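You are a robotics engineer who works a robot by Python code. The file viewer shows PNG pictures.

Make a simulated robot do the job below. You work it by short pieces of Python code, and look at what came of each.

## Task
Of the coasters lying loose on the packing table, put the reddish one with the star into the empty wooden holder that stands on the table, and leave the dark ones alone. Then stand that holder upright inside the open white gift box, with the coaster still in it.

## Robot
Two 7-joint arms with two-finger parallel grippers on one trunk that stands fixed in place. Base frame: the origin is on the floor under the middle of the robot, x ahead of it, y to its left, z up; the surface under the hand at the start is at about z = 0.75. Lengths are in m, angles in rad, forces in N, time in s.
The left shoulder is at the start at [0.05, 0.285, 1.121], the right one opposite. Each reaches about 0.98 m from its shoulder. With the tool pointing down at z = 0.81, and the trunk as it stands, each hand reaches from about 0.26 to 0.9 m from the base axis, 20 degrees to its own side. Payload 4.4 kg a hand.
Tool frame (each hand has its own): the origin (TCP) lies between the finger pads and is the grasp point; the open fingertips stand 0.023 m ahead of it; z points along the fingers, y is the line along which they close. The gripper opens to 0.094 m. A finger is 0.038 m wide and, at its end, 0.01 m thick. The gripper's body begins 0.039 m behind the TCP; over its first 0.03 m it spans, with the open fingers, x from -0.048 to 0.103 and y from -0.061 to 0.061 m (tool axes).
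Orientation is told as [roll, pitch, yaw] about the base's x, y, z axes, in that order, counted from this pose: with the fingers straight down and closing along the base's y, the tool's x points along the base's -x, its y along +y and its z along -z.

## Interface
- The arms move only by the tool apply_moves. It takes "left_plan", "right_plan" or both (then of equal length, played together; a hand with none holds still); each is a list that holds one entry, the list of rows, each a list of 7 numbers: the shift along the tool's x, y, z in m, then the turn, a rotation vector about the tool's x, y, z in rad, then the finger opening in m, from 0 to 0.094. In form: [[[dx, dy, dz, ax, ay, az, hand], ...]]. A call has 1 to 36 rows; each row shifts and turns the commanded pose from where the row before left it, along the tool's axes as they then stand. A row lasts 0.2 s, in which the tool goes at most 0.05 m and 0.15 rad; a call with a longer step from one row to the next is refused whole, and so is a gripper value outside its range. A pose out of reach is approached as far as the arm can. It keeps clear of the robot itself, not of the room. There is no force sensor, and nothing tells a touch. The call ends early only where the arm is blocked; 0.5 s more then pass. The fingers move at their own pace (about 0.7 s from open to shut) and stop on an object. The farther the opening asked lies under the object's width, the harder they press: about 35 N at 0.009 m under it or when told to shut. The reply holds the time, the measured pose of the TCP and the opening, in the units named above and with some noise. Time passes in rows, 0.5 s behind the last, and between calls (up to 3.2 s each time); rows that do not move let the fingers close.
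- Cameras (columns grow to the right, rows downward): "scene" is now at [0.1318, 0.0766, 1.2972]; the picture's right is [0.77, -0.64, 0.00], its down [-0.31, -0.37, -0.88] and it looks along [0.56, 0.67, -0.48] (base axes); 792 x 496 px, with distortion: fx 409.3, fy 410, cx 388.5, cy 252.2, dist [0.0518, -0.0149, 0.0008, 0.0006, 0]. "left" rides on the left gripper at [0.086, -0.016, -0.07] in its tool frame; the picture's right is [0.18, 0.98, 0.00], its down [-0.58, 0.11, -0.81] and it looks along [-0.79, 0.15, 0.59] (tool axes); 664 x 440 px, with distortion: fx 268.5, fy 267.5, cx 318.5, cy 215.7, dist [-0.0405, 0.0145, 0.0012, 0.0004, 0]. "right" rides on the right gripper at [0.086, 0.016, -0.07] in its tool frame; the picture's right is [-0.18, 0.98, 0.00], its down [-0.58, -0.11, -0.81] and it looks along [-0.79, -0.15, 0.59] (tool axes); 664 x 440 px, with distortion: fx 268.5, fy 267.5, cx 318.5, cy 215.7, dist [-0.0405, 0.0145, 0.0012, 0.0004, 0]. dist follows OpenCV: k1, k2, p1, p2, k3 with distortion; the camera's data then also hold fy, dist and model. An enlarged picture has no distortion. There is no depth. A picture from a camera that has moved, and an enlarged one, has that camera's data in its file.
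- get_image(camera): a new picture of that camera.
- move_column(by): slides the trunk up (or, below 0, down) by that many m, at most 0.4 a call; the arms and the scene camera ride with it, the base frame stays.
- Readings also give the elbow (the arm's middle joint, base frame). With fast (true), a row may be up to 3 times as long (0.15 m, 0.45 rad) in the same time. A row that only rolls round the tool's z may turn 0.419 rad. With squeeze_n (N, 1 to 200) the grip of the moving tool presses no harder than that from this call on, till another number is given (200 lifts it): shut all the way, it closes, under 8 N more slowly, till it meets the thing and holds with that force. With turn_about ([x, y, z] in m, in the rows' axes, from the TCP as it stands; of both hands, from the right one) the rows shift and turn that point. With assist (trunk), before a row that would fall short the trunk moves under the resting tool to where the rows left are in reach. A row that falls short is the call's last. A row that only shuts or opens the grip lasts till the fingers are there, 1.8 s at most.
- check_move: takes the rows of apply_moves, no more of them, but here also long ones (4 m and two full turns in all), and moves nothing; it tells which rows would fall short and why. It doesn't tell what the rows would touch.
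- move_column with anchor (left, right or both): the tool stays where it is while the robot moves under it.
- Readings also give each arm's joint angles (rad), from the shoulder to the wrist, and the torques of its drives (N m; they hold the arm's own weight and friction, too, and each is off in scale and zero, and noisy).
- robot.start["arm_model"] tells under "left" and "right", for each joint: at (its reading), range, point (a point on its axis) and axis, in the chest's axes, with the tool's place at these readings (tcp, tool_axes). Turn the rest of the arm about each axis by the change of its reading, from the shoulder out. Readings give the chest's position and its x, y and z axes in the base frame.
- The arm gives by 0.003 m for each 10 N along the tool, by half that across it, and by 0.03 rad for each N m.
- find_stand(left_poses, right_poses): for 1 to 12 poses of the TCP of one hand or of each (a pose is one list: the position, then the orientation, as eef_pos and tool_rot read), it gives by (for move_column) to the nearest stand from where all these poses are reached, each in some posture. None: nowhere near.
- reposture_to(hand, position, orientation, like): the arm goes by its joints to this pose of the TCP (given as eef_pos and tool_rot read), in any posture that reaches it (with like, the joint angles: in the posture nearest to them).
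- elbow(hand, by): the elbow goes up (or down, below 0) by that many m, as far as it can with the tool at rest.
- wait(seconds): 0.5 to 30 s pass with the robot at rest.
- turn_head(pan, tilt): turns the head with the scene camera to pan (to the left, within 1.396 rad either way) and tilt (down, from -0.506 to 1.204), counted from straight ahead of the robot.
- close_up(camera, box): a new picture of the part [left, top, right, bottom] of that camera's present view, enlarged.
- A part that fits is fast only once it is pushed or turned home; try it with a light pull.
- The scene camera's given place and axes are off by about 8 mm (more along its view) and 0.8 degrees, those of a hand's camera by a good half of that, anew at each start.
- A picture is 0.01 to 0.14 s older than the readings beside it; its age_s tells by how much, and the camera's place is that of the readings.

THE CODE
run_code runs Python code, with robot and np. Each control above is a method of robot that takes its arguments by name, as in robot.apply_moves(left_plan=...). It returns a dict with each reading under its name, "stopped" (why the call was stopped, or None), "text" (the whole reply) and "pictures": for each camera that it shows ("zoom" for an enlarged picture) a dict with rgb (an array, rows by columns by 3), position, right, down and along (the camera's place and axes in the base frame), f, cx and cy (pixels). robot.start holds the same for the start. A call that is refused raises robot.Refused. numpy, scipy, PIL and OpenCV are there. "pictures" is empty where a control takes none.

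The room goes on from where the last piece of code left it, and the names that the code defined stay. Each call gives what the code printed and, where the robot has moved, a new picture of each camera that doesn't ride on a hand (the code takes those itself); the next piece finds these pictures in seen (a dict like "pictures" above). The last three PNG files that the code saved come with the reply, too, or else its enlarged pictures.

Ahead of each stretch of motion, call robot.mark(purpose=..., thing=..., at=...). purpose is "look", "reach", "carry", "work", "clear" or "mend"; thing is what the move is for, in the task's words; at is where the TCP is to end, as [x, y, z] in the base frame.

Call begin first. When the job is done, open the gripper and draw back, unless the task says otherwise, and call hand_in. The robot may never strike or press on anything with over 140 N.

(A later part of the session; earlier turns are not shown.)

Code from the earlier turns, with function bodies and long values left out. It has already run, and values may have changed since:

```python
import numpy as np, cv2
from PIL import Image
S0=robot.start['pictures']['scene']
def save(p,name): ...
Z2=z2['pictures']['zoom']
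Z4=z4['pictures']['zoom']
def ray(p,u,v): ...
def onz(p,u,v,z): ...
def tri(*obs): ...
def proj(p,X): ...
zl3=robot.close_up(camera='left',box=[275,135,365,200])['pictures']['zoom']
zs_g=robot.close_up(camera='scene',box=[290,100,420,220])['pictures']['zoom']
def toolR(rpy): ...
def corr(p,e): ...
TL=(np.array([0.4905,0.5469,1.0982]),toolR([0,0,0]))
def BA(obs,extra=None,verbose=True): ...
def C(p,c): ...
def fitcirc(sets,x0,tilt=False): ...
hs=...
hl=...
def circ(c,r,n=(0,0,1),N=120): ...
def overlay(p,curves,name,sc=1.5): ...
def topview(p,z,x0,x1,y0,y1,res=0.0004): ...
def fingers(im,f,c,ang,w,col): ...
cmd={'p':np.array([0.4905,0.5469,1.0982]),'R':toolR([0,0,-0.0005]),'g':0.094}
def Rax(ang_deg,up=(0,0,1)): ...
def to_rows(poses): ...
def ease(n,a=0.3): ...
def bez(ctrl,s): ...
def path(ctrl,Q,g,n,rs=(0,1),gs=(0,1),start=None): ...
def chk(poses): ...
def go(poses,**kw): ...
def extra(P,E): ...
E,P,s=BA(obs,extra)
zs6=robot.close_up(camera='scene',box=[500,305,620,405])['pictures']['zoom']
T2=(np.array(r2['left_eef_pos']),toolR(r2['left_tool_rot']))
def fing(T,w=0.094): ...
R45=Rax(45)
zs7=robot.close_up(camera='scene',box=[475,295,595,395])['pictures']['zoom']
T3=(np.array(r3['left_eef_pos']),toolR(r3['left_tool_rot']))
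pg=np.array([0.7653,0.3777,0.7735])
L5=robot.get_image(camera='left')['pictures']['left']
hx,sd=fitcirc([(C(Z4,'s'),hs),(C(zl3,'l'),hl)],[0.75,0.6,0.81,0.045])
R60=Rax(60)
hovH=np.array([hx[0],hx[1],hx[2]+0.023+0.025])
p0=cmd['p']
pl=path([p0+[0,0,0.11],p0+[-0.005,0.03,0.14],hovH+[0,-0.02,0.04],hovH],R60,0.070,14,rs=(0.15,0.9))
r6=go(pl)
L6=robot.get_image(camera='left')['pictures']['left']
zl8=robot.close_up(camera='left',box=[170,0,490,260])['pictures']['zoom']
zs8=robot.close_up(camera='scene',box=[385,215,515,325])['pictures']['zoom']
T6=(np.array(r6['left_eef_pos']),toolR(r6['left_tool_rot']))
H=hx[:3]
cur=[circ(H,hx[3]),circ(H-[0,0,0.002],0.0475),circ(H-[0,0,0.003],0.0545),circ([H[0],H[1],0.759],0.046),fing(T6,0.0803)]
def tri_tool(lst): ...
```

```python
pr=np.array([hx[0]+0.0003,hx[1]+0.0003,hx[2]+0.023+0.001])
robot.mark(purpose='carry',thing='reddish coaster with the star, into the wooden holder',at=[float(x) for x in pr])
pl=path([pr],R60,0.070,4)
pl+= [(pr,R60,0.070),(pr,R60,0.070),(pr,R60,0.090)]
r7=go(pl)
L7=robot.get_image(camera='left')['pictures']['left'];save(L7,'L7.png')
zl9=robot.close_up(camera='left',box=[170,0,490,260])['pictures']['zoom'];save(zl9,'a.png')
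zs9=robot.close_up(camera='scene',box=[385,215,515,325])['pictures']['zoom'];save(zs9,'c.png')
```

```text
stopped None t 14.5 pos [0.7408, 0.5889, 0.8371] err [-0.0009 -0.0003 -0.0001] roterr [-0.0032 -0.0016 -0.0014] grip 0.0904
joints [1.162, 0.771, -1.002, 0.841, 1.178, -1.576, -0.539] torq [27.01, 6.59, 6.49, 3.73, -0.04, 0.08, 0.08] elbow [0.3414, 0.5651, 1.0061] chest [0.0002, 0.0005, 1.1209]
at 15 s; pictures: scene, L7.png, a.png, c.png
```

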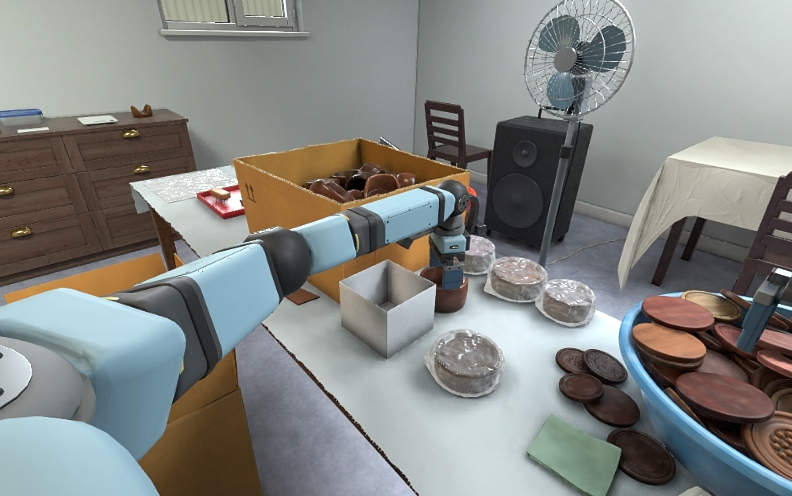

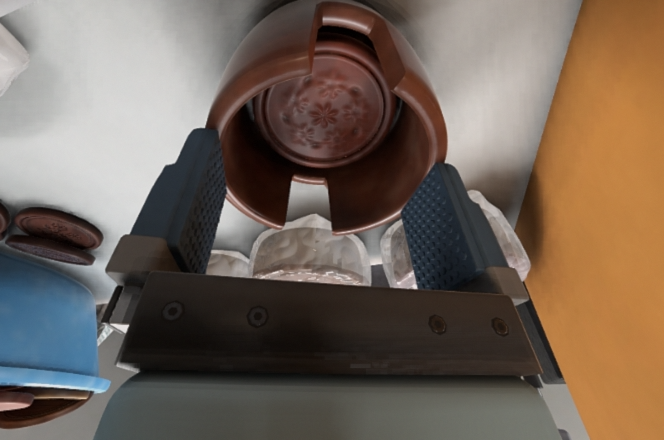

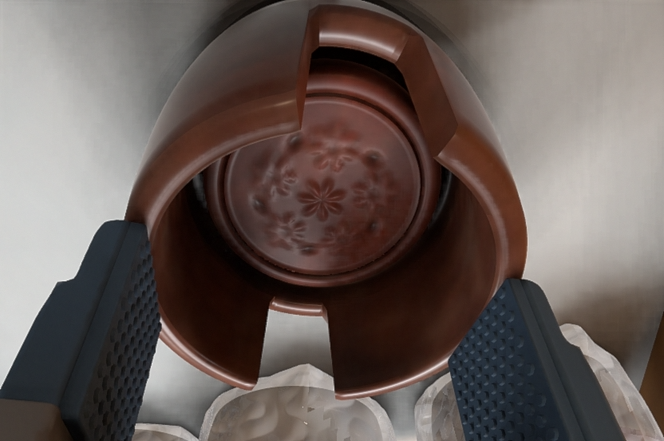

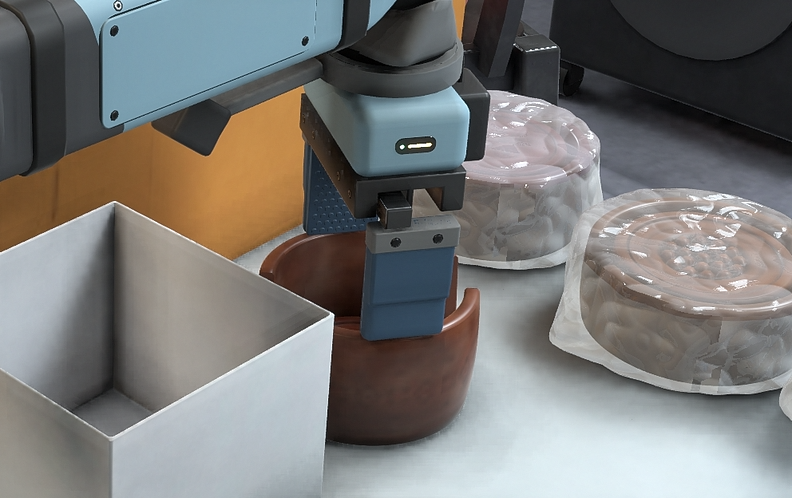

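```python
prof=[(0.811,0.0545),(0.80,0.0560),(0.785,0.0565),(0.77,0.0545),(0.752,0.049)]
cur=[circ([H[0],H[1],z],r,N=200) for z,r in prof]+[circ(H-[0,0,0.002],0.0475)]
overlay(C(zl9,'l'),cur,'o1.png');overlay(C(Z4,'s'),cur,'o2.png');overlay(C(zl3,'l'),cur,'o3.png')
```

```text
at 15 s; pictures: o1.png, o2.png, o3.png
```

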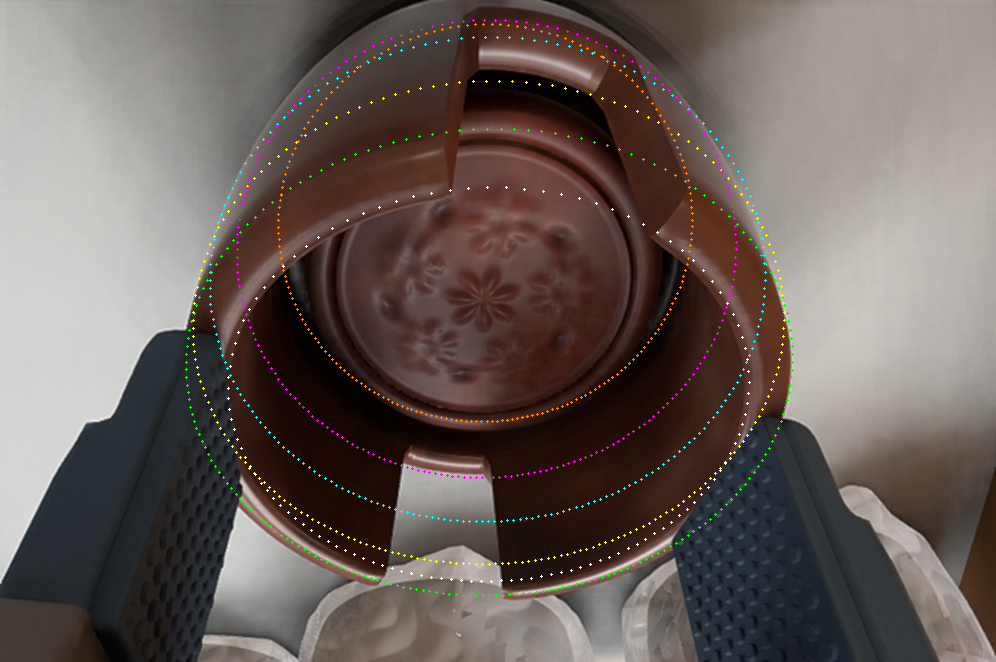

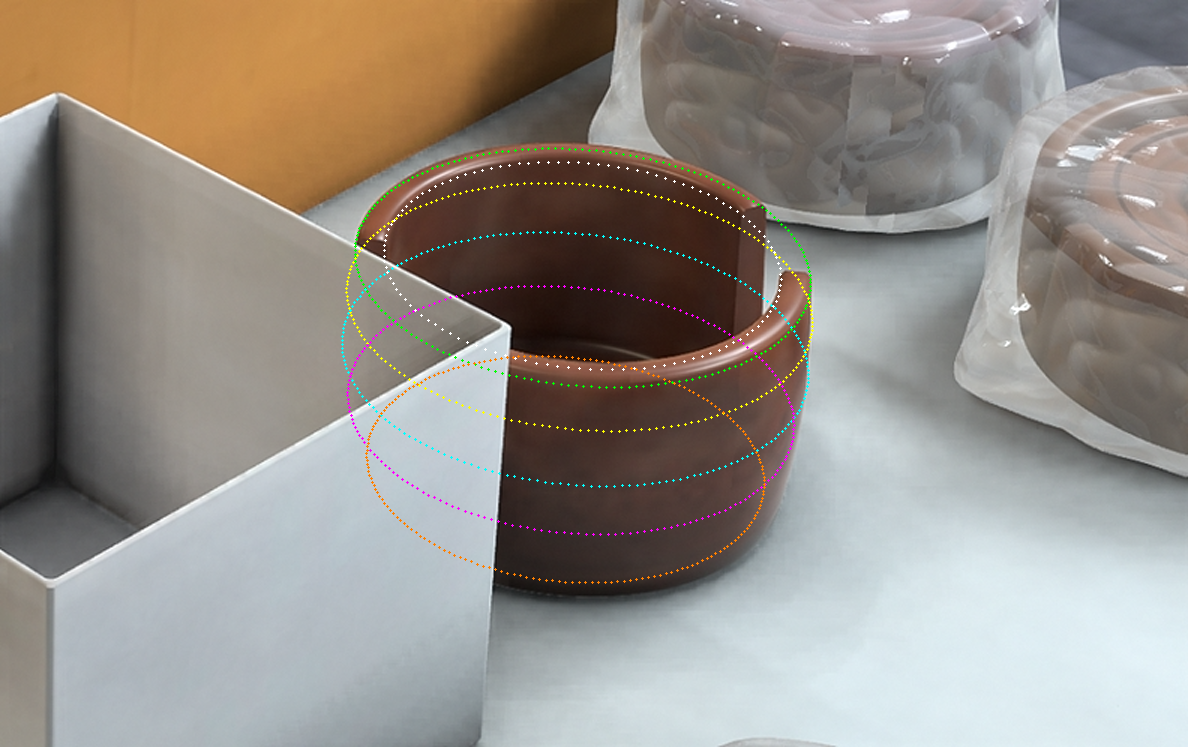

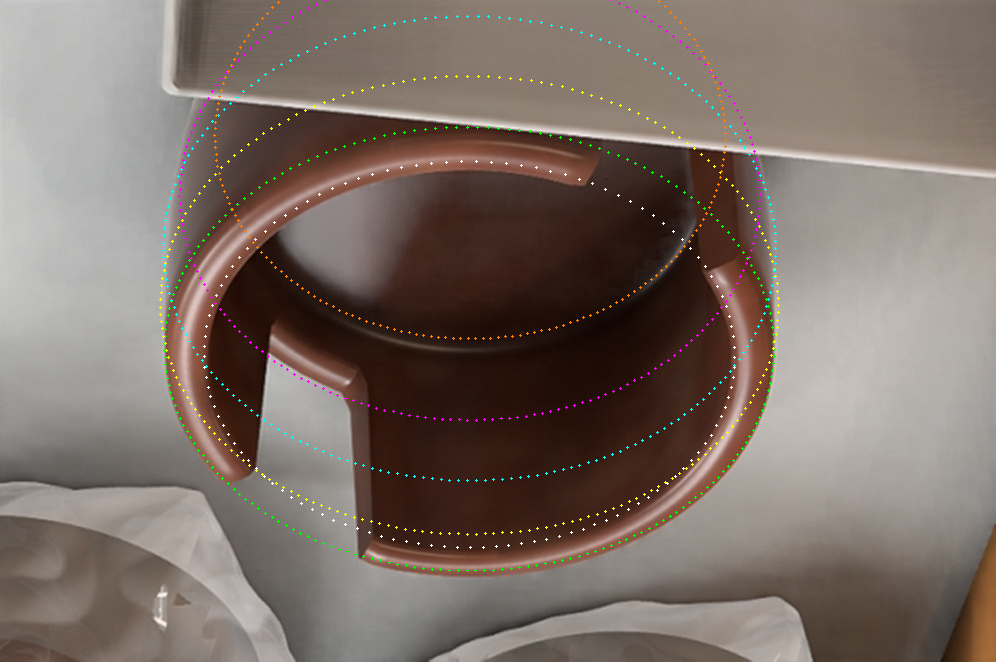

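```python
Hc=np.array([0.7416,0.5891])
a60=np.array([np.cos(np.radians(60)),np.sin(np.radians(60))])
pw=np.array([*(Hc-0.0495*a60),0.8215])
robot.mark(purpose='reach',thing='wooden holder',at=[float(x) for x in pw])
p0=cmd['p']
pl=path([p0+[0,0,0.022],pw+[0,0,0.036],pw+[0,0,0.034],pw+[0,0,0.02]],R60,0.030,6,gs=(0.05,0.7))
pl+=path([pw],R60,0.030,3,start=pl[-1])
for q,Q,g_ in pl: print(q,round(g_,3))
r8=go(pl)
L8=robot.get_image(camera='left')['pictures']['left'];save(L8,'L8.png')
zs10=robot.close_up(camera='scene',box=[385,215,515,325])['pictures']['zoom'];save(zs10,'c.png')
```

```text
[0.741  0.588  0.8427] 0.087
[0.7361 0.5794 0.8509] 0.069
[0.7291 0.5673 0.8546] 0.048
[0.7218 0.5548 0.8547] 0.03
[0.717  0.5465 0.8472] 0.03
[0.7168 0.5462 0.8415] 0.03
[0.7168 0.5462 0.8358] 0.03
[0.7168 0.5462 0.8272] 0.03
[0.7168 0.5462 0.8215] 0.03
stopped None t 17.2 pos [0.7169, 0.5468, 0.8224] err [0.     0.0006 0.0009] roterr [-0.004   0.0011 -0.0014] grip 0.0361
joints [1.073, 0.82, -0.981, 1.052, 1.183, -1.581, -0.393] torq [26.08, 8.22, 7.38, 3.92, 0.01, 0.0, 0.12] elbow [0.3182, 0.5815, 0.9845] chest [0.0002, 0.0006, 1.1209]
at 17 s; pictures: scene, L8.png, c.png
```

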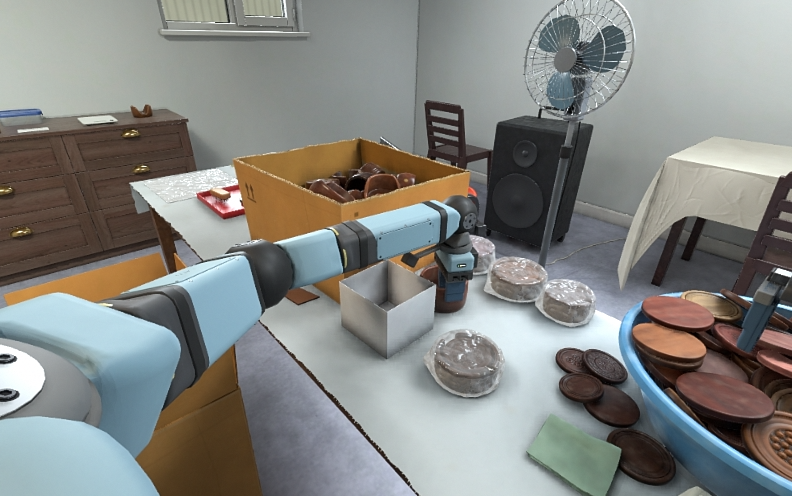

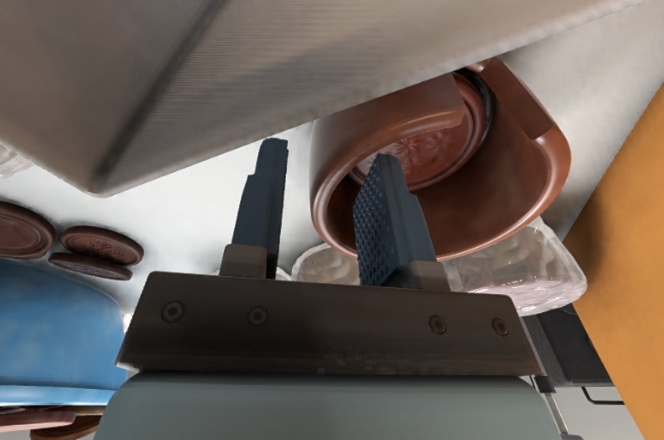

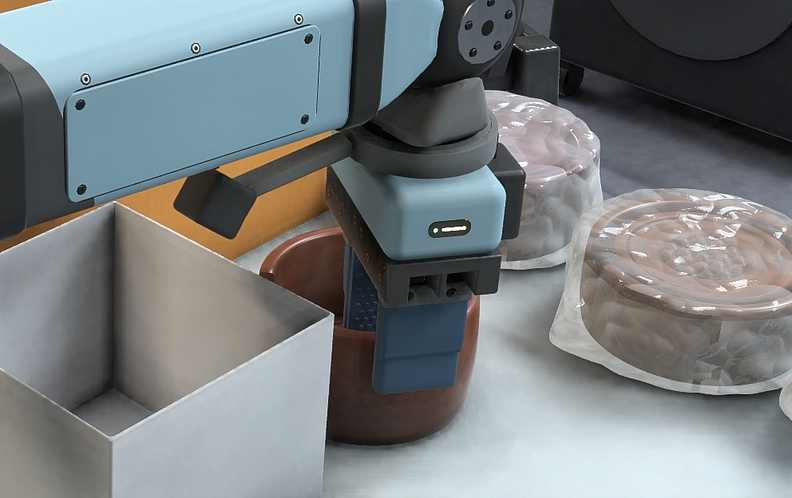

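```python
print('box corner',tri((C(L8,'l'),94,197),(C(zs10,'s'),334,314)),P['br'])
robot.mark(purpose='reach',thing='wooden holder',at=[float(x) for x in pw])
r9=go([(pw,R60,0.0)],squeeze_n=45)
L9=robot.get_image(camera='left')['pictures']['left'];save(L9,'L9.png')
zs11=robot.close_up(camera='scene',box=[385,215,515,325])['pictures']['zoom'];save(zs11,'c.png')
zl11=robot.close_up(camera='left',box=[280,40,600,280])['pictures']['zoom'];save(zl11,'a.png')
```

```text
box corner (array([0.6499, 0.5287, 0.86  ]), [0.0003, 0.0003]) [0.6504 0.5295 0.8592]
stopped None t 17.9 pos [0.7169, 0.5469, 0.8225] err [0.     0.0007 0.001 ] roterr [-0.0057  0.0021 -0.0014] grip 0.0101
joints [1.073, 0.82, -0.979, 1.051, 1.185, -1.583, -0.394] torq [26.23, 7.74, 7.57, 3.79, 0.0, -0.03, 0.01] elbow [0.3182, 0.5815, 0.9845] chest [0.0002, 0.0006, 1.1209]
at 18 s; pictures: scene, L9.png, c.png, a.png
```

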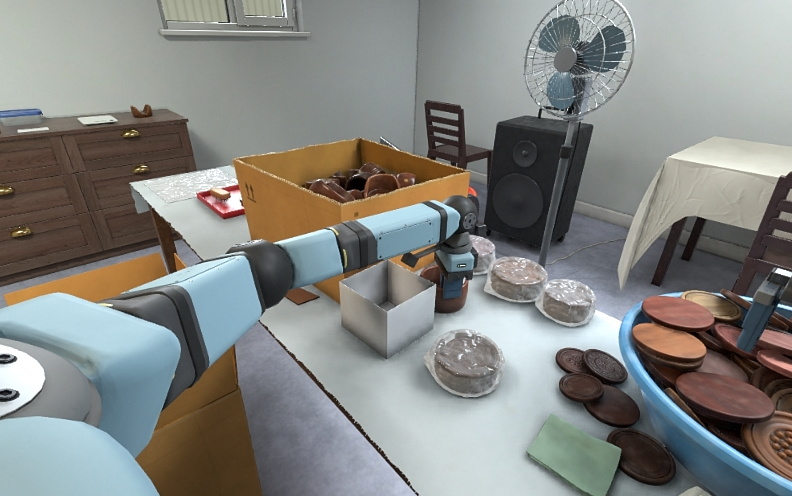

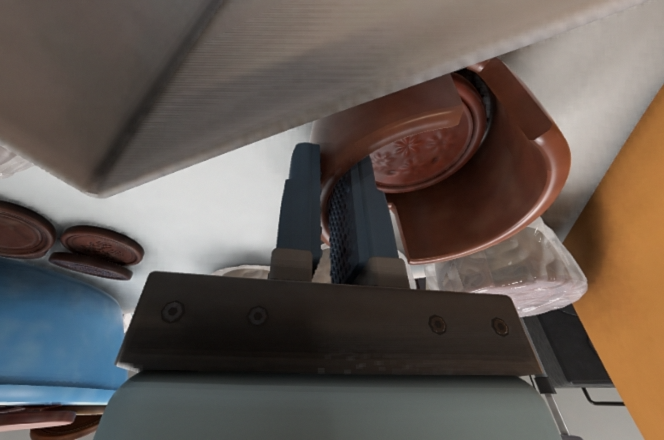

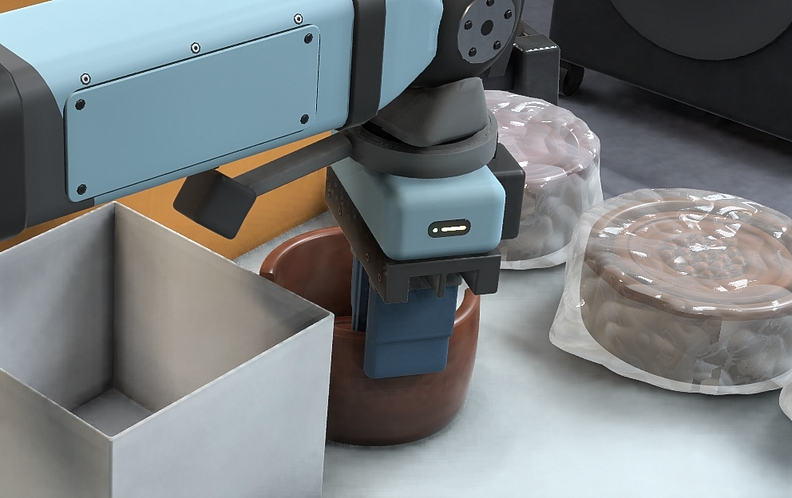

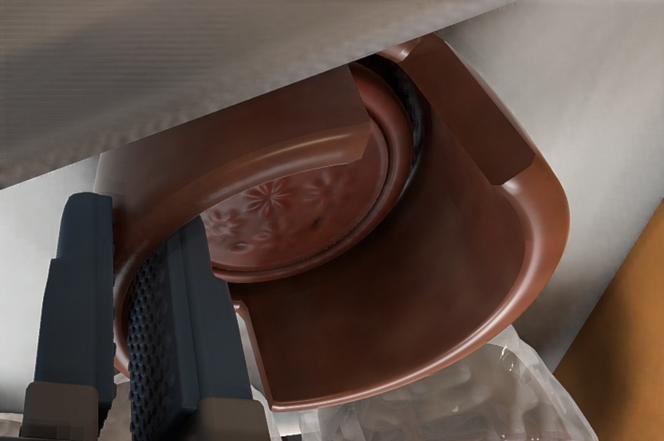

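```python
Bc=np.mean([P[k][:2] for k in ('bf','bl','bb','br')],0)
ang=48.3;a48=np.array([np.cos(np.radians(ang)),np.sin(np.radians(ang))]);R48=Rax(ang)
Hgoal=Bc+0.004*a48
pp=np.array([*(Hgoal-0.0495*a48),0.8235]);print(Bc,pp)
robot.mark(purpose='carry',thing='wooden holder with the coaster, into the white gift box',at=[float(x) for x in pp])
r10=go(path([pw+[0,0,0.03]],R60,0.0,4))
L10=robot.get_image(camera='left')['pictures']['left'];save(L10,'L10.png')
zs12=robot.close_up(camera='scene',box=[385,215,515,325])['pictures']['zoom'];save(zs12,'c.png')
zl12=robot.close_up(camera='left',box=[280,40,600,280])['pictures']['zoom'];save(zl12,'a.png')
```

```text
[0.5795 0.5941] [0.5493 0.5602 0.8235]
stopped None t 19.2 pos [0.7168, 0.545, 0.8516] err [-0.     -0.0012  0.0001] roterr [-0.0057  0.0021 -0.0014] grip 0.0101
joints [1.11, 0.836, -0.99, 1.079, 1.203, -1.621, -0.38] torq [26.79, 7.4, 7.92, 3.62, -0.07, 0.01, 0.04] elbow [0.3176, 0.5873, 1.0005] chest [-0.0004, -0.0008, 1.1217]
at 19 s; pictures: scene, L10.png, c.png, a.png
```

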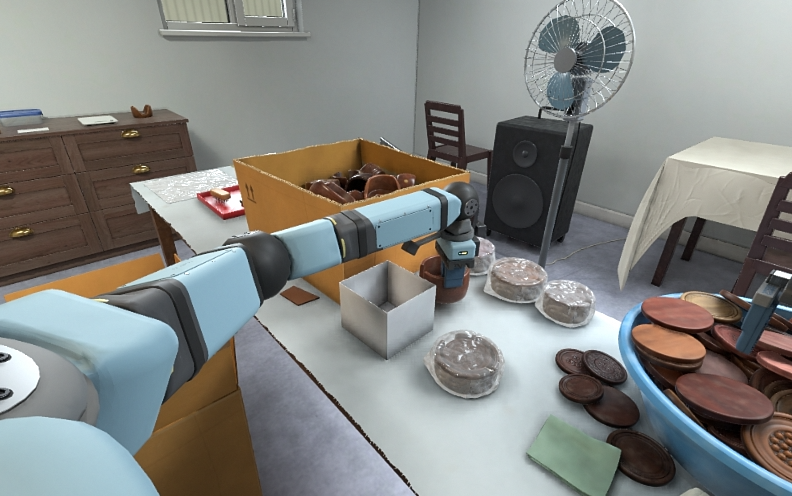

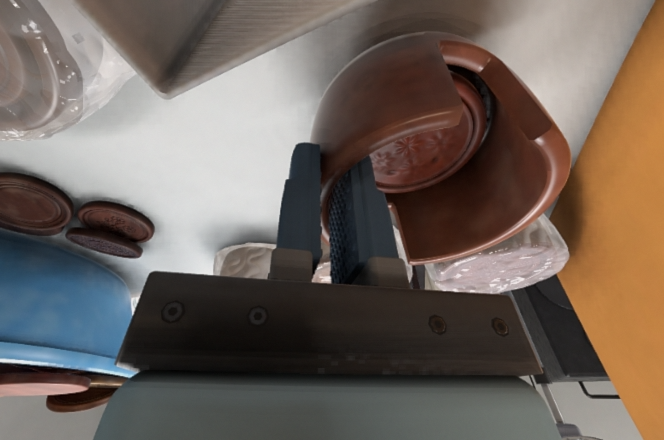

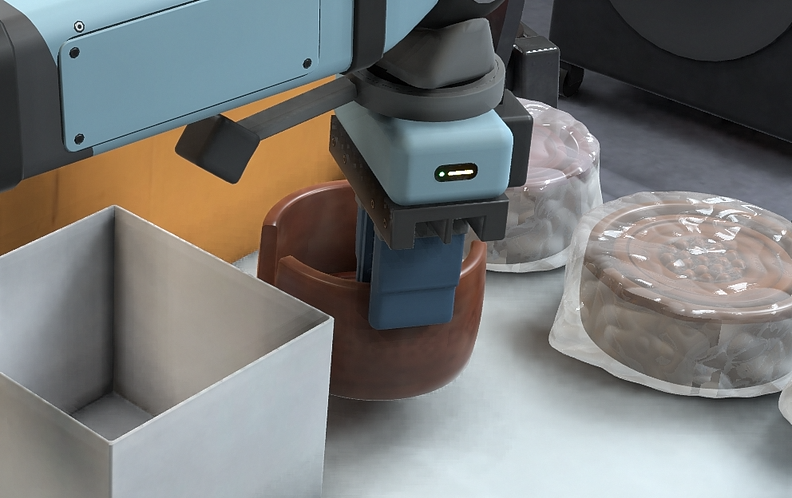

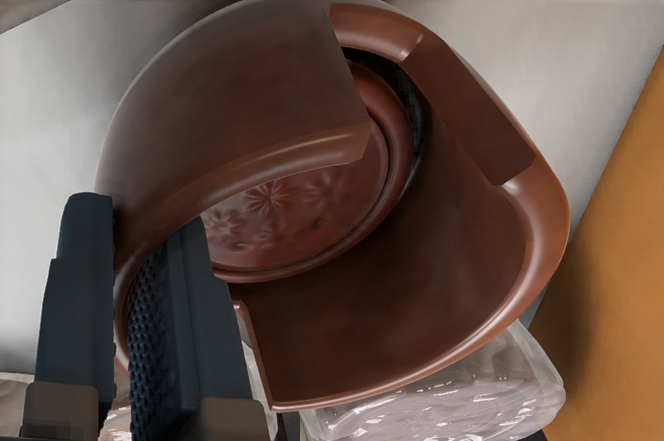

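```python
za=robot.close_up(camera='scene',box=[130,330,290,430])['pictures']['zoom'];save(za,'a.png')
zb=robot.close_up(camera='scene',box=[225,135,385,235])['pictures']['zoom'];save(zb,'b.png')
im=cv2.resize(S0['rgb'][230:496,40:320],None,fx=3,fy=3,interpolation=cv2.INTER_CUBIC);Image.fromarray(im).save('c.png')
for z in (0.6,0.7,0.8,0.9):
    print(z,[onz(C(S0,'s'),u,v,z).round(3) for u,v in [(233,321),(175,255),(229,340),(180,307),(160,255)]])
```

```text
0.6 [array([0.4  , 1.029, 0.6  ]), array([0.394, 1.522, 0.6  ]), array([0.362, 0.959, 0.6  ]), array([0.312, 1.188, 0.6  ]), array([0.355, 1.554, 0.6  ])]
0.7 [array([0.361, 0.892, 0.7  ]), array([0.356, 1.314, 0.7  ]), array([0.329, 0.832, 0.7  ]), array([0.286, 1.028, 0.7  ]), array([0.323, 1.341, 0.7  ])]
0.8 [array([0.323, 0.754, 0.8  ]), array([0.319, 1.105, 0.8  ]), array([0.296, 0.704, 0.8  ]), array([0.26 , 0.867, 0.8  ]), array([0.291, 1.129, 0.8  ])]
0.9 [array([0.285, 0.617, 0.9  ]), array([0.281, 0.897, 0.9  ]), array([0.263, 0.577, 0.9  ]), array([0.235, 0.707, 0.9  ]), array([0.259, 0.916, 0.9  ])]
at 19 s; pictures: a.png, b.png, c.png
```

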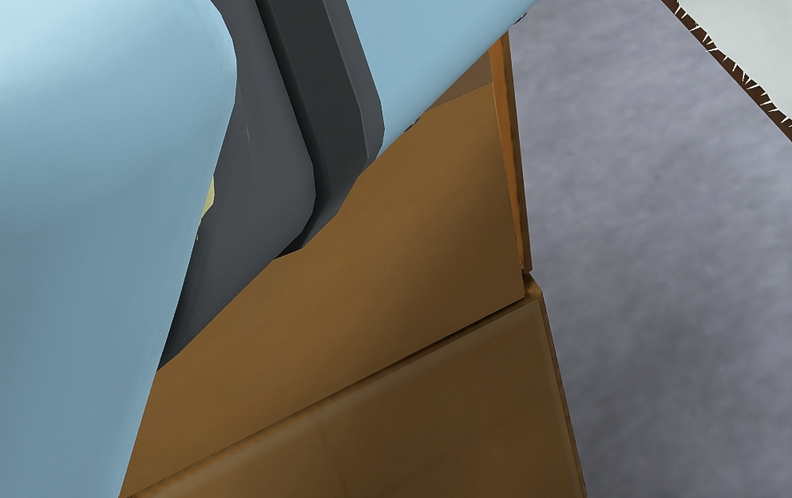

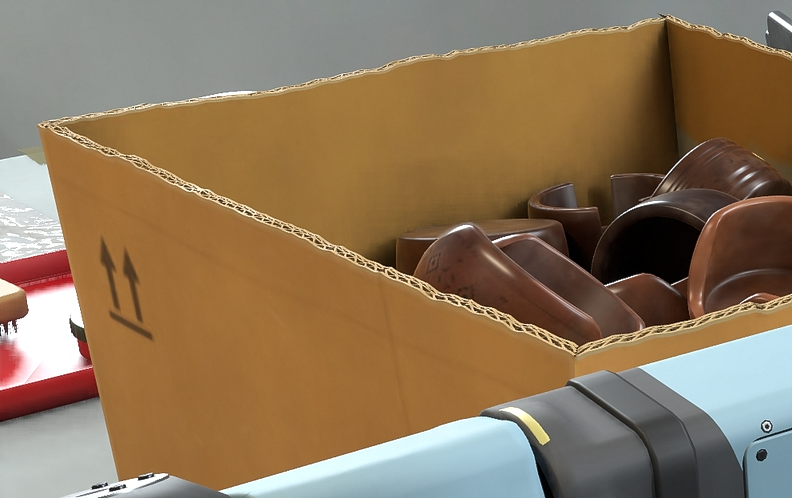

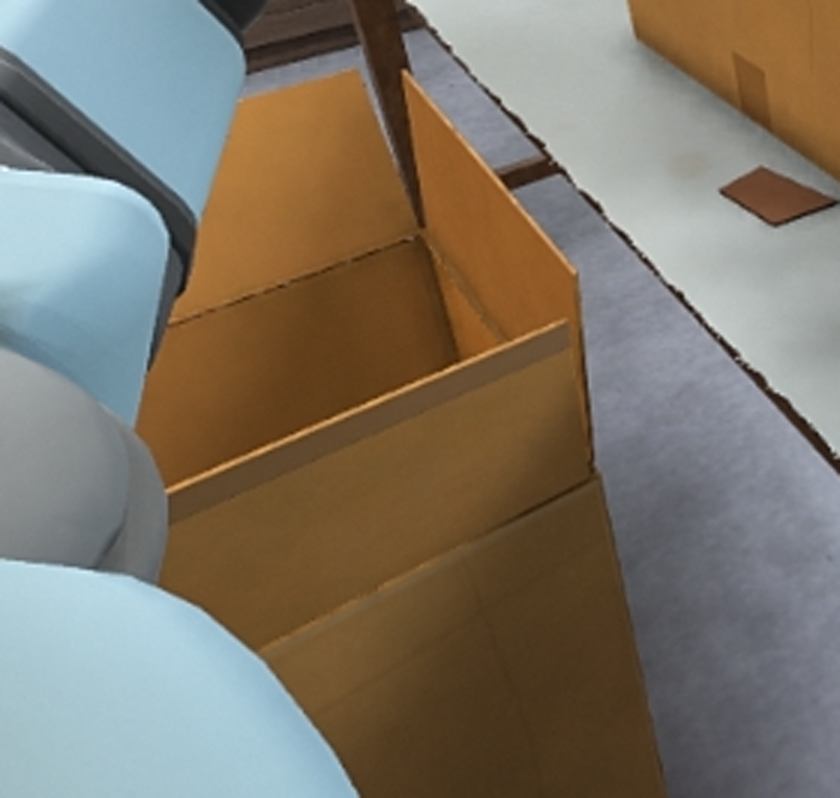

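```python
hovB=np.array([pp[0],pp[1],0.948])
p0=cmd['p']
robot.mark(purpose='carry',thing='wooden holder with the coaster, into the white gift box',at=[float(x) for x in pp])
pl=path([p0+[0,0,0.10],p0+[0.005,0,0.15],np.array([0.66,0.55,0.985]),hovB+[0,0,0.03],hovB],R48,0.0,15,rs=(0.3,0.95))
for q,Q,g_ in pl:
    hc=q+Q@np.array([0,0.0495,0.0718]);print(q,'holder base',hc)
    assert hc[2]>0.873 or hc[0]-0.056>0.665
chk(pl)
r11=go(pl)
L11=robot.get_image(camera='left')['pictures']['left'];save(L11,'L11.png')
zs13=robot.close_up(camera='scene',box=[310,200,470,370])['pictures']['zoom'];save(zs13,'c.png')
```

```text
[0.7169 0.5462 0.8571] holder base [0.7416 0.5891 0.7853]
[0.7169 0.5462 0.8682] holder base [0.7416 0.5891 0.7964]
[0.7169 0.5462 0.8847] holder base [0.7416 0.5891 0.8129]
[0.7163 0.5463 0.9066] holder base [0.7411 0.5892 0.8348]
[0.7138 0.5465 0.9308] holder base [0.7386 0.5894 0.859 ]
[0.7065 0.5471 0.954 ] holder base [0.7321 0.5894 0.8822]
[0.6899 0.5484 0.9713] holder base [0.7167 0.59   0.8995]
[0.6669 0.5502 0.9789] holder base [0.6948 0.5911 0.9071]
[0.6426 0.5522 0.9802] holder base [0.6717 0.5922 0.9084]
[0.6184 0.5542 0.9782] holder base [0.6486 0.5934 0.9064]
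[0.5945 0.5562 0.9739] holder base [0.6257 0.5946 0.9021]
[0.5735 0.558  0.9679] holder base [0.6057 0.5957 0.8961]
[0.5587 0.5593 0.9609] holder base [0.5915 0.5964 0.8891]
[0.5508 0.56   0.9534] holder base [0.5837 0.597  0.8816]
[0.5493 0.5602 0.948 ] holder base [0.5822 0.5971 0.8762]
rows 15 max step 0.0244 0.027
every row is in reach
stopped None t 22.4 pos [0.5494, 0.5603, 0.947] err [ 0.0001  0.0001 -0.001 ] roterr [ 0.0004  0.005  -0.0012] grip 0.01
joints [0.986, 1.274, -0.883, 1.705, 1.426, -1.716, -0.365] torq [18.16, 11.81, 9.64, 2.03, -0.11, 0.06, 0.09] elbow [0.1726, 0.6828, 1.0537] chest [-0.0004, -0.0006, 1.1212]
at 22 s; pictures: scene, L11.png, c.png
```

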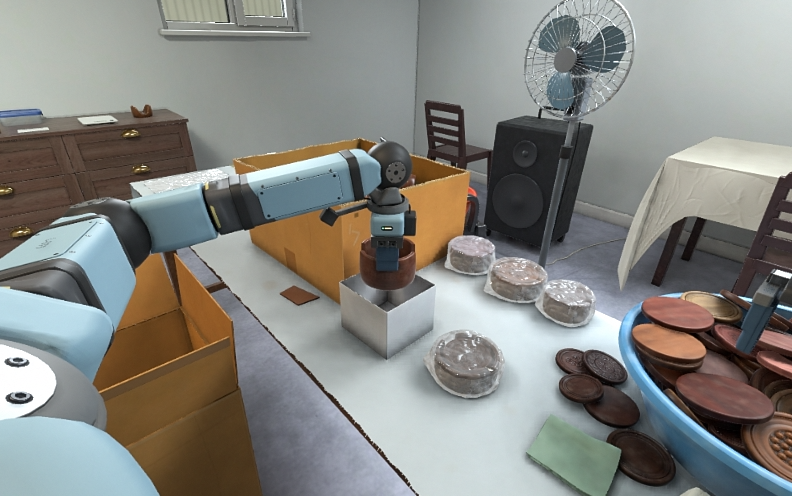

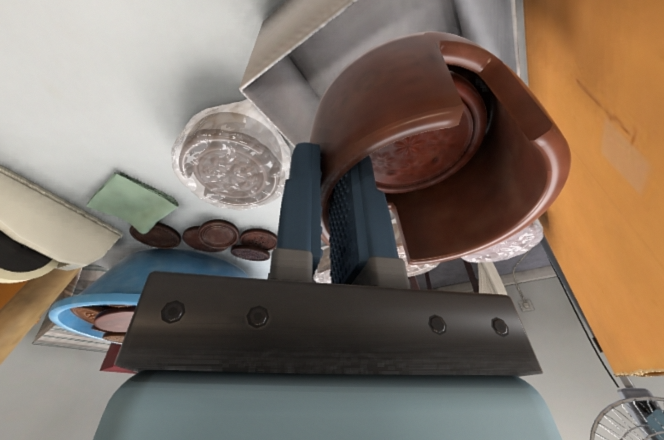

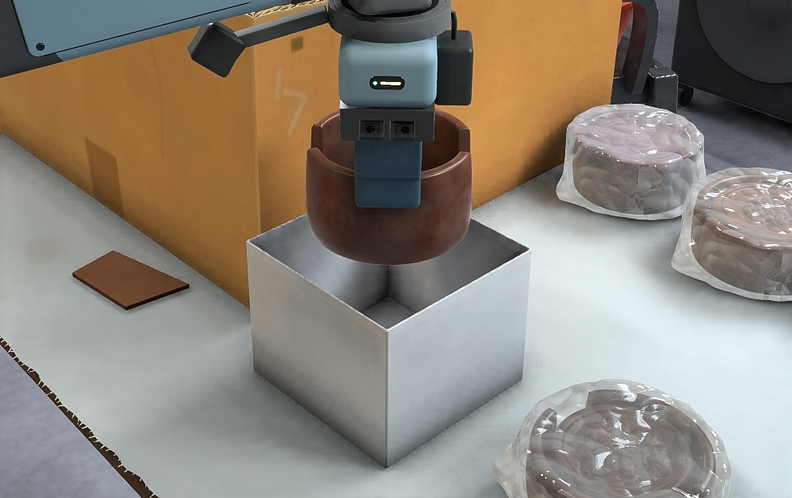

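```python
T11=(np.array(r11['left_eef_pos']),toolR(r11['left_tool_rot']))
zl13=robot.close_up(camera='left',box=[210,0,570,240])['pictures']['zoom']
def poly(pts,n=40): return np.vstack([np.linspace(a,b,n) for a,b in zip(pts,list(pts[1:])+[pts[0]])])
top=[P[k] for k in ('bf','bl','bb','br')]
hc=T11[0]+T11[1]@np.array([0,0.0495,0.0093])
cur=[poly(top),circ(hc,0.0509),circ(hc-[0,0,0.028],0.056),circ(hc-[0,0,0.062],0.052),poly([np.array([*q[:2],0.752]) for q in top])]
overlay(C(zl13,'l'),cur,'o1.png');overlay(C(zs13,'s'),cur,'o2.png')
print('bf',tri((C(L11,'l'),240,89),(C(zs13,'s'),388,332)),P['bf'])
def wallgap(x):
    out=[]
    for a,b in zip(top,top[1:]+top[:1]):
        t=(b-a)[:2]/np.linalg.norm((b-a)[:2]);n=np.array([t[1],-t[0]]);out.append((x[:2]-a[:2])@n-0.002)
    return np.array(out)
print('holder gaps',wallgap(hc)-0.056)
for w in (0.012,0.02):
    for sx in (1,-1): print(w,'finger block',wallgap(pp+R48@np.array([sx*0.02,-(w/2+0.0145),0])).min().round(4))
```

```text
bf (array([0.5182, 0.5221, 0.858 ]), [0.0003, 0.0003]) [0.5174 0.5216 0.8594]
holder gaps [0.0115 0.0078 0.0055 0.0136]
0.012 finger block 0.0036
0.012 finger block 0.0059
0.02 finger block 0.0007
0.02 finger block 0.0031
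at 22 s; pictures: o1.png, o2.png
```

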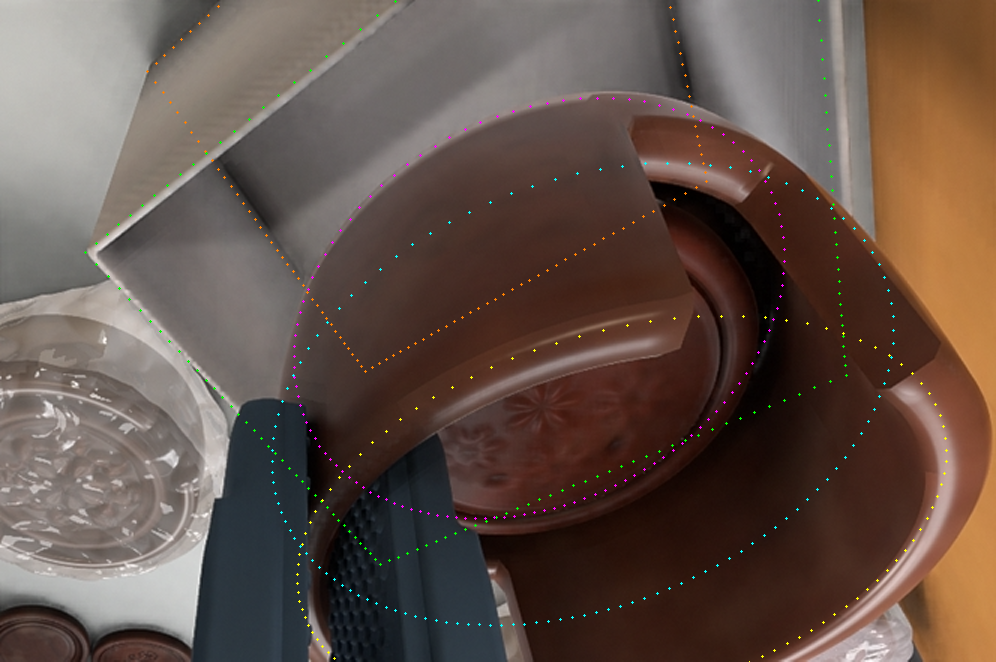

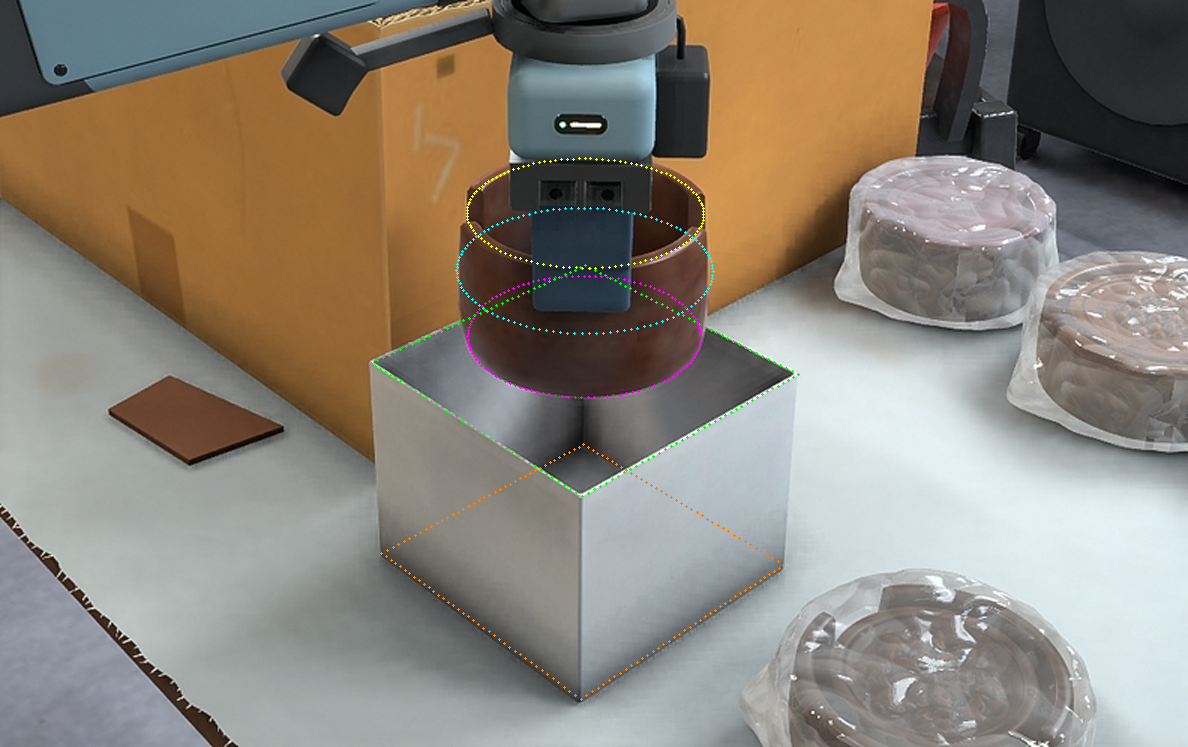

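```python
pp=np.array([0.5503,0.5614,0.8238])
robot.mark(purpose='carry',thing='wooden holder with the coaster, into the white gift box',at=[float(x) for x in pp])
pl=path([pp+[0,0,0.11],pp+[0,0,0.10],pp+[0,0,0.05],pp],R48,0.0,13)
chk(pl)
r12=go(pl)
L12=robot.get_image(camera='left')['pictures']['left'];save(L12,'L12.png')
zs14=robot.close_up(camera='scene',box=[310,200,470,370])['pictures']['zoom'];save(zs14,'c.png')
zl14=robot.close_up(camera='left',box=[280,40,600,280])['pictures']['zoom'];save(zl14,'a.png')
```

```text
rows 13 max step 0.0125 0.0
every row is in reach
stopped None t 25.3 pos [0.5498, 0.5613, 0.8248] err [-0.0005 -0.0001  0.001 ] roterr [ 0.0019  0.0037 -0.0012] grip 0.01
joints [0.848, 1.246, -0.988, 1.646, 1.349, -1.478, -0.382] torq [15.51, 12.52, 8.53, 2.51, -0.08, 0.16, 0.13] elbow [0.1669, 0.6776, 1.0296] chest [-0.0004, -0.0003, 1.1195]
at 25 s; pictures: scene, L12.png, c.png, a.png
```

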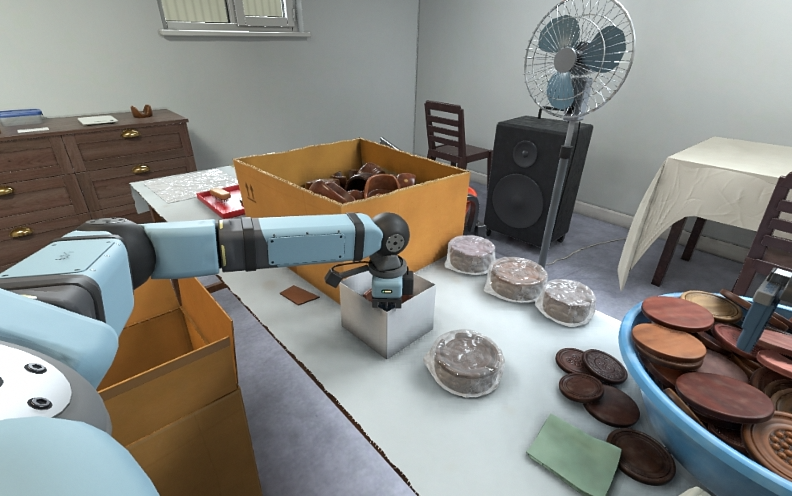

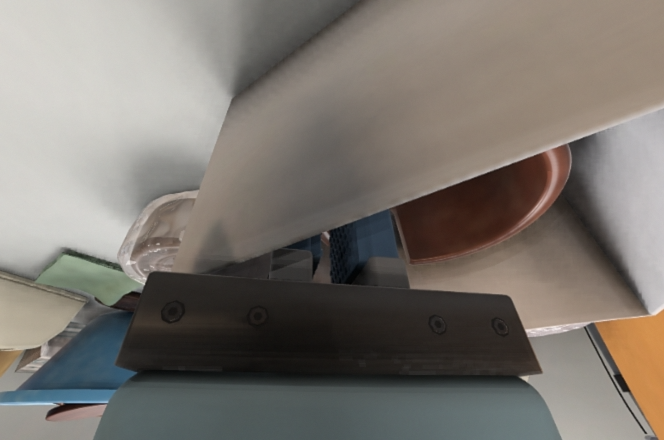

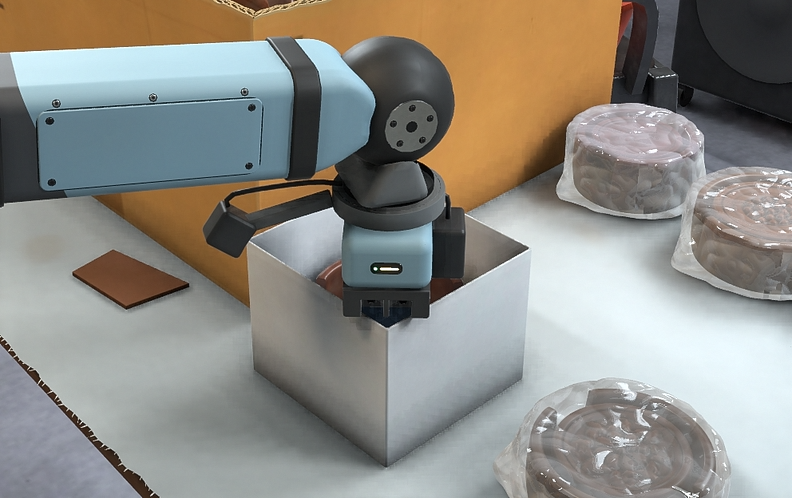

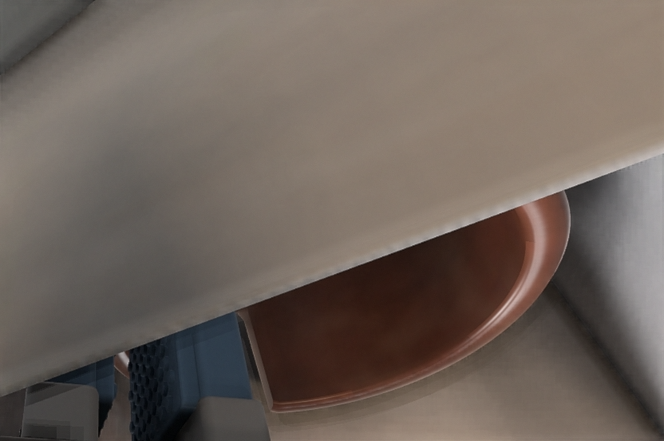

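```python
pq=pp-[0,0,0.001]
robot.mark(purpose='clear',thing='wooden holder in the white gift box',at=[0.51,0.55,1.0])
r13=go([(pq,R48,0.0),(pq,R48,0.019)])
L13=robot.get_image(camera='left')['pictures']['left'];save(L13,'L13.png')
```

```text
stopped None t 26.1 pos [0.5492, 0.5612, 0.8226] err [-0.0011 -0.0002 -0.0002] roterr [ 0.0019  0.0037 -0.0012] grip 0.0187
joints [0.845, 1.244, -0.99, 1.644, 1.347, -1.473, -0.382] torq [16.48, 13.49, 8.98, 2.44, -0.06, 0.08, 0.1] elbow [0.1695, 0.6769, 1.0279] chest [-0.0003, -0.0003, 1.1194]
at 26 s; pictures: scene, L13.png
```

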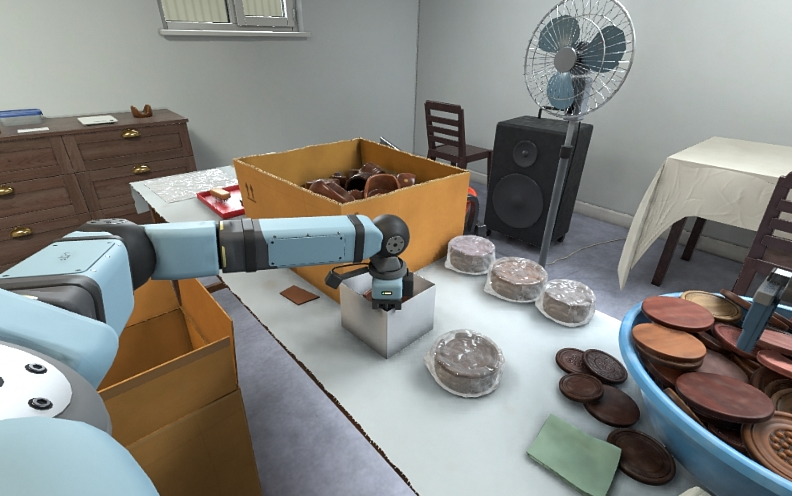

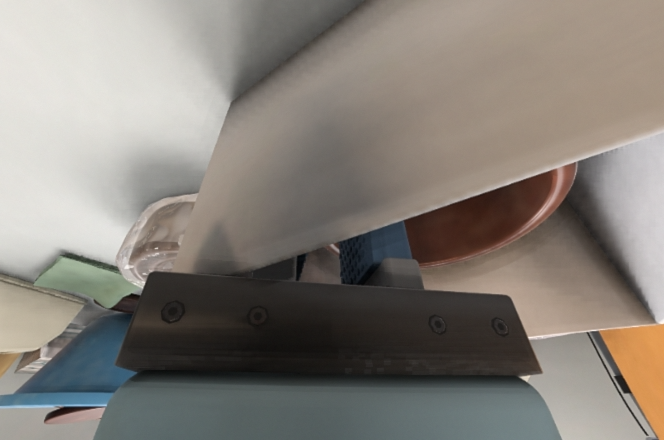

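```python
robot.mark(purpose='clear',thing='wooden holder in the white gift box',at=[0.52,0.56,1.0])
q=pq+np.array([0.001,0.001,0])
pl=path([q+[0,0,0.01],q+[0.003,0.003,0.09],q+[0.004,0.004,0.15],np.array([0.52,0.56,1.0])],R48,0.094,11,gs=(0.55,0.9))
for a,_,g_ in pl: print(a,round(g_,3))
r14=go(pl,squeeze_n=200)
L14=robot.get_image(camera='left')['pictures']['left'];save(L14,'L14.png')
zs15=robot.close_up(camera='scene',box=[320,240,460,370])['pictures']['zoom'];save(zs15,'c.png')
zl15=robot.close_up(camera='left',box=[270,0,520,170])['pictures']['zoom'];save(zl15,'a.png')
```

```text
[0.5507 0.5618 0.8287] 0.019
[0.5513 0.5624 0.8413] 0.019
[0.5518 0.5631 0.8606] 0.019
[0.552  0.5638 0.8826] 0.019
[0.5515 0.5643 0.9045] 0.019
[0.55   0.5645 0.9265] 0.021
[0.5469 0.5643 0.9482] 0.046
[0.5411 0.5636 0.9694] 0.072
[0.5325 0.5622 0.9865] 0.094
[0.5245 0.5608 0.9961] 0.094
[0.52 0.56 1.  ] 0.094
stopped None t 28.7 pos [0.52, 0.5599, 0.9991] err [ 0.     -0.0001 -0.0009] roterr [ 0.0031 -0.0041  0.0028] grip 0.0941
joints [1.03, 1.342, -0.846, 1.787, 1.494, -1.784, -0.335] torq [15.49, 10.36, 8.84, 1.53, 0.04, -0.04, 0.1] elbow [0.1501, 0.6912, 1.0794] chest [0.0006, 0.0006, 1.1215]
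at 29 s; pictures: scene, L14.png, c.png, a.png
```

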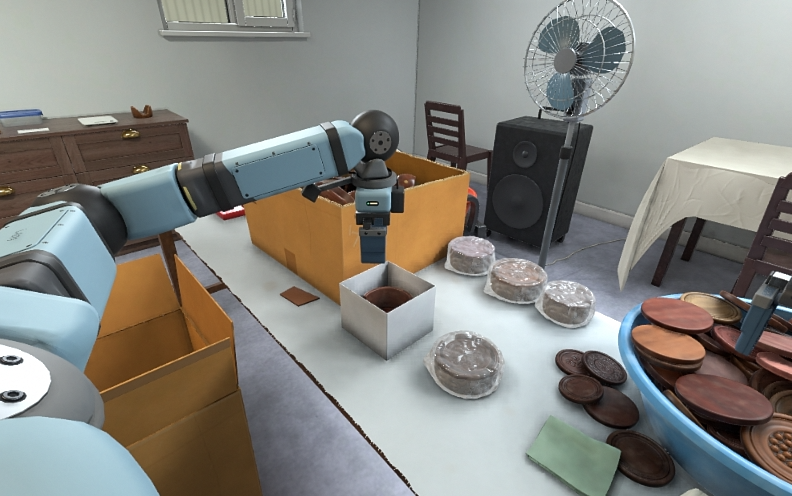

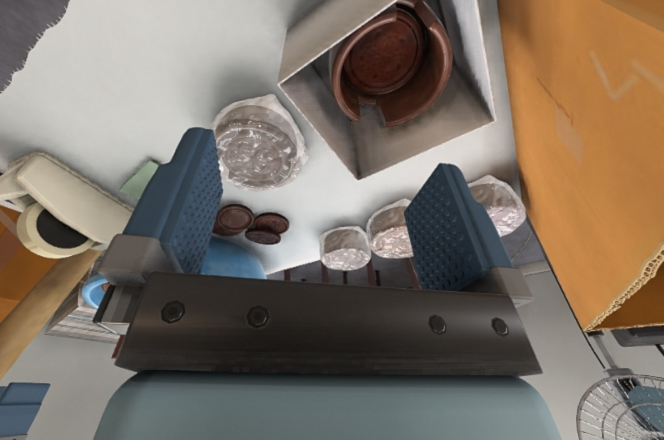

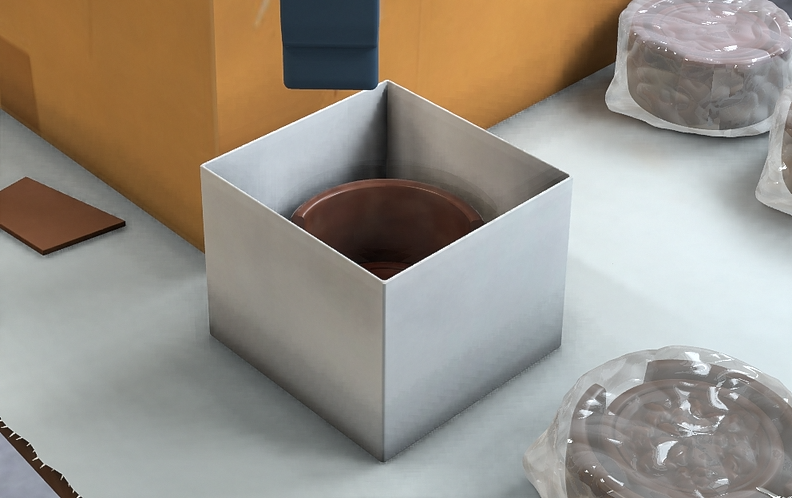

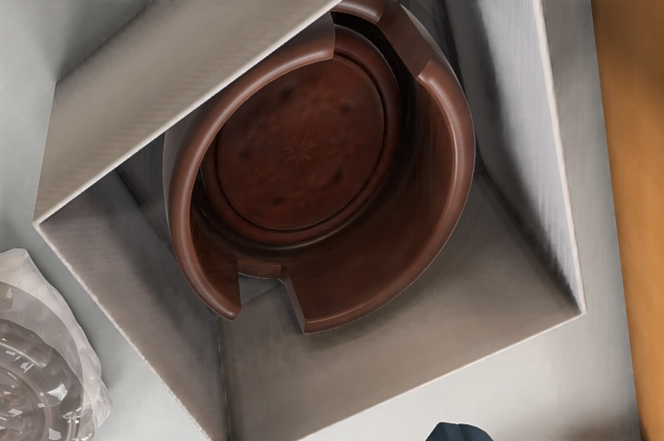

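```python
x,sd=fitcirc([(C(zs15,'s'),[(298,212),(315,195),(350,185),(390,183),(430,189),(462,203),(478,220)]),(C(zl15,'l'),[(228,312),(198,280),(181,230),(186,175),(215,118),(265,72),(325,48),(428,70),(455,115),(462,170),(445,230),(405,282),(355,313),(310,325)])],[0.583,0.598,0.815,0.051,0,0],True)
print('rim',x,sd,'tilt deg',np.degrees(np.hypot(x[4],x[5])))
Ze=robot.close_up(camera='scene',box=[500,310,700,490])['pictures']['zoom']
Image.fromarray(np.hstack([Z2['rgb'][:,150:650],Ze['rgb'][:,150:650]])).save('cmp.png')
```

```text
rim [ 0.5838  0.5973  0.8176  0.0512  0.0445 -0.0029] 0.0007526455406928263 tilt deg 2.5527477876821734
at 29 s; pictures: cmp.png
```

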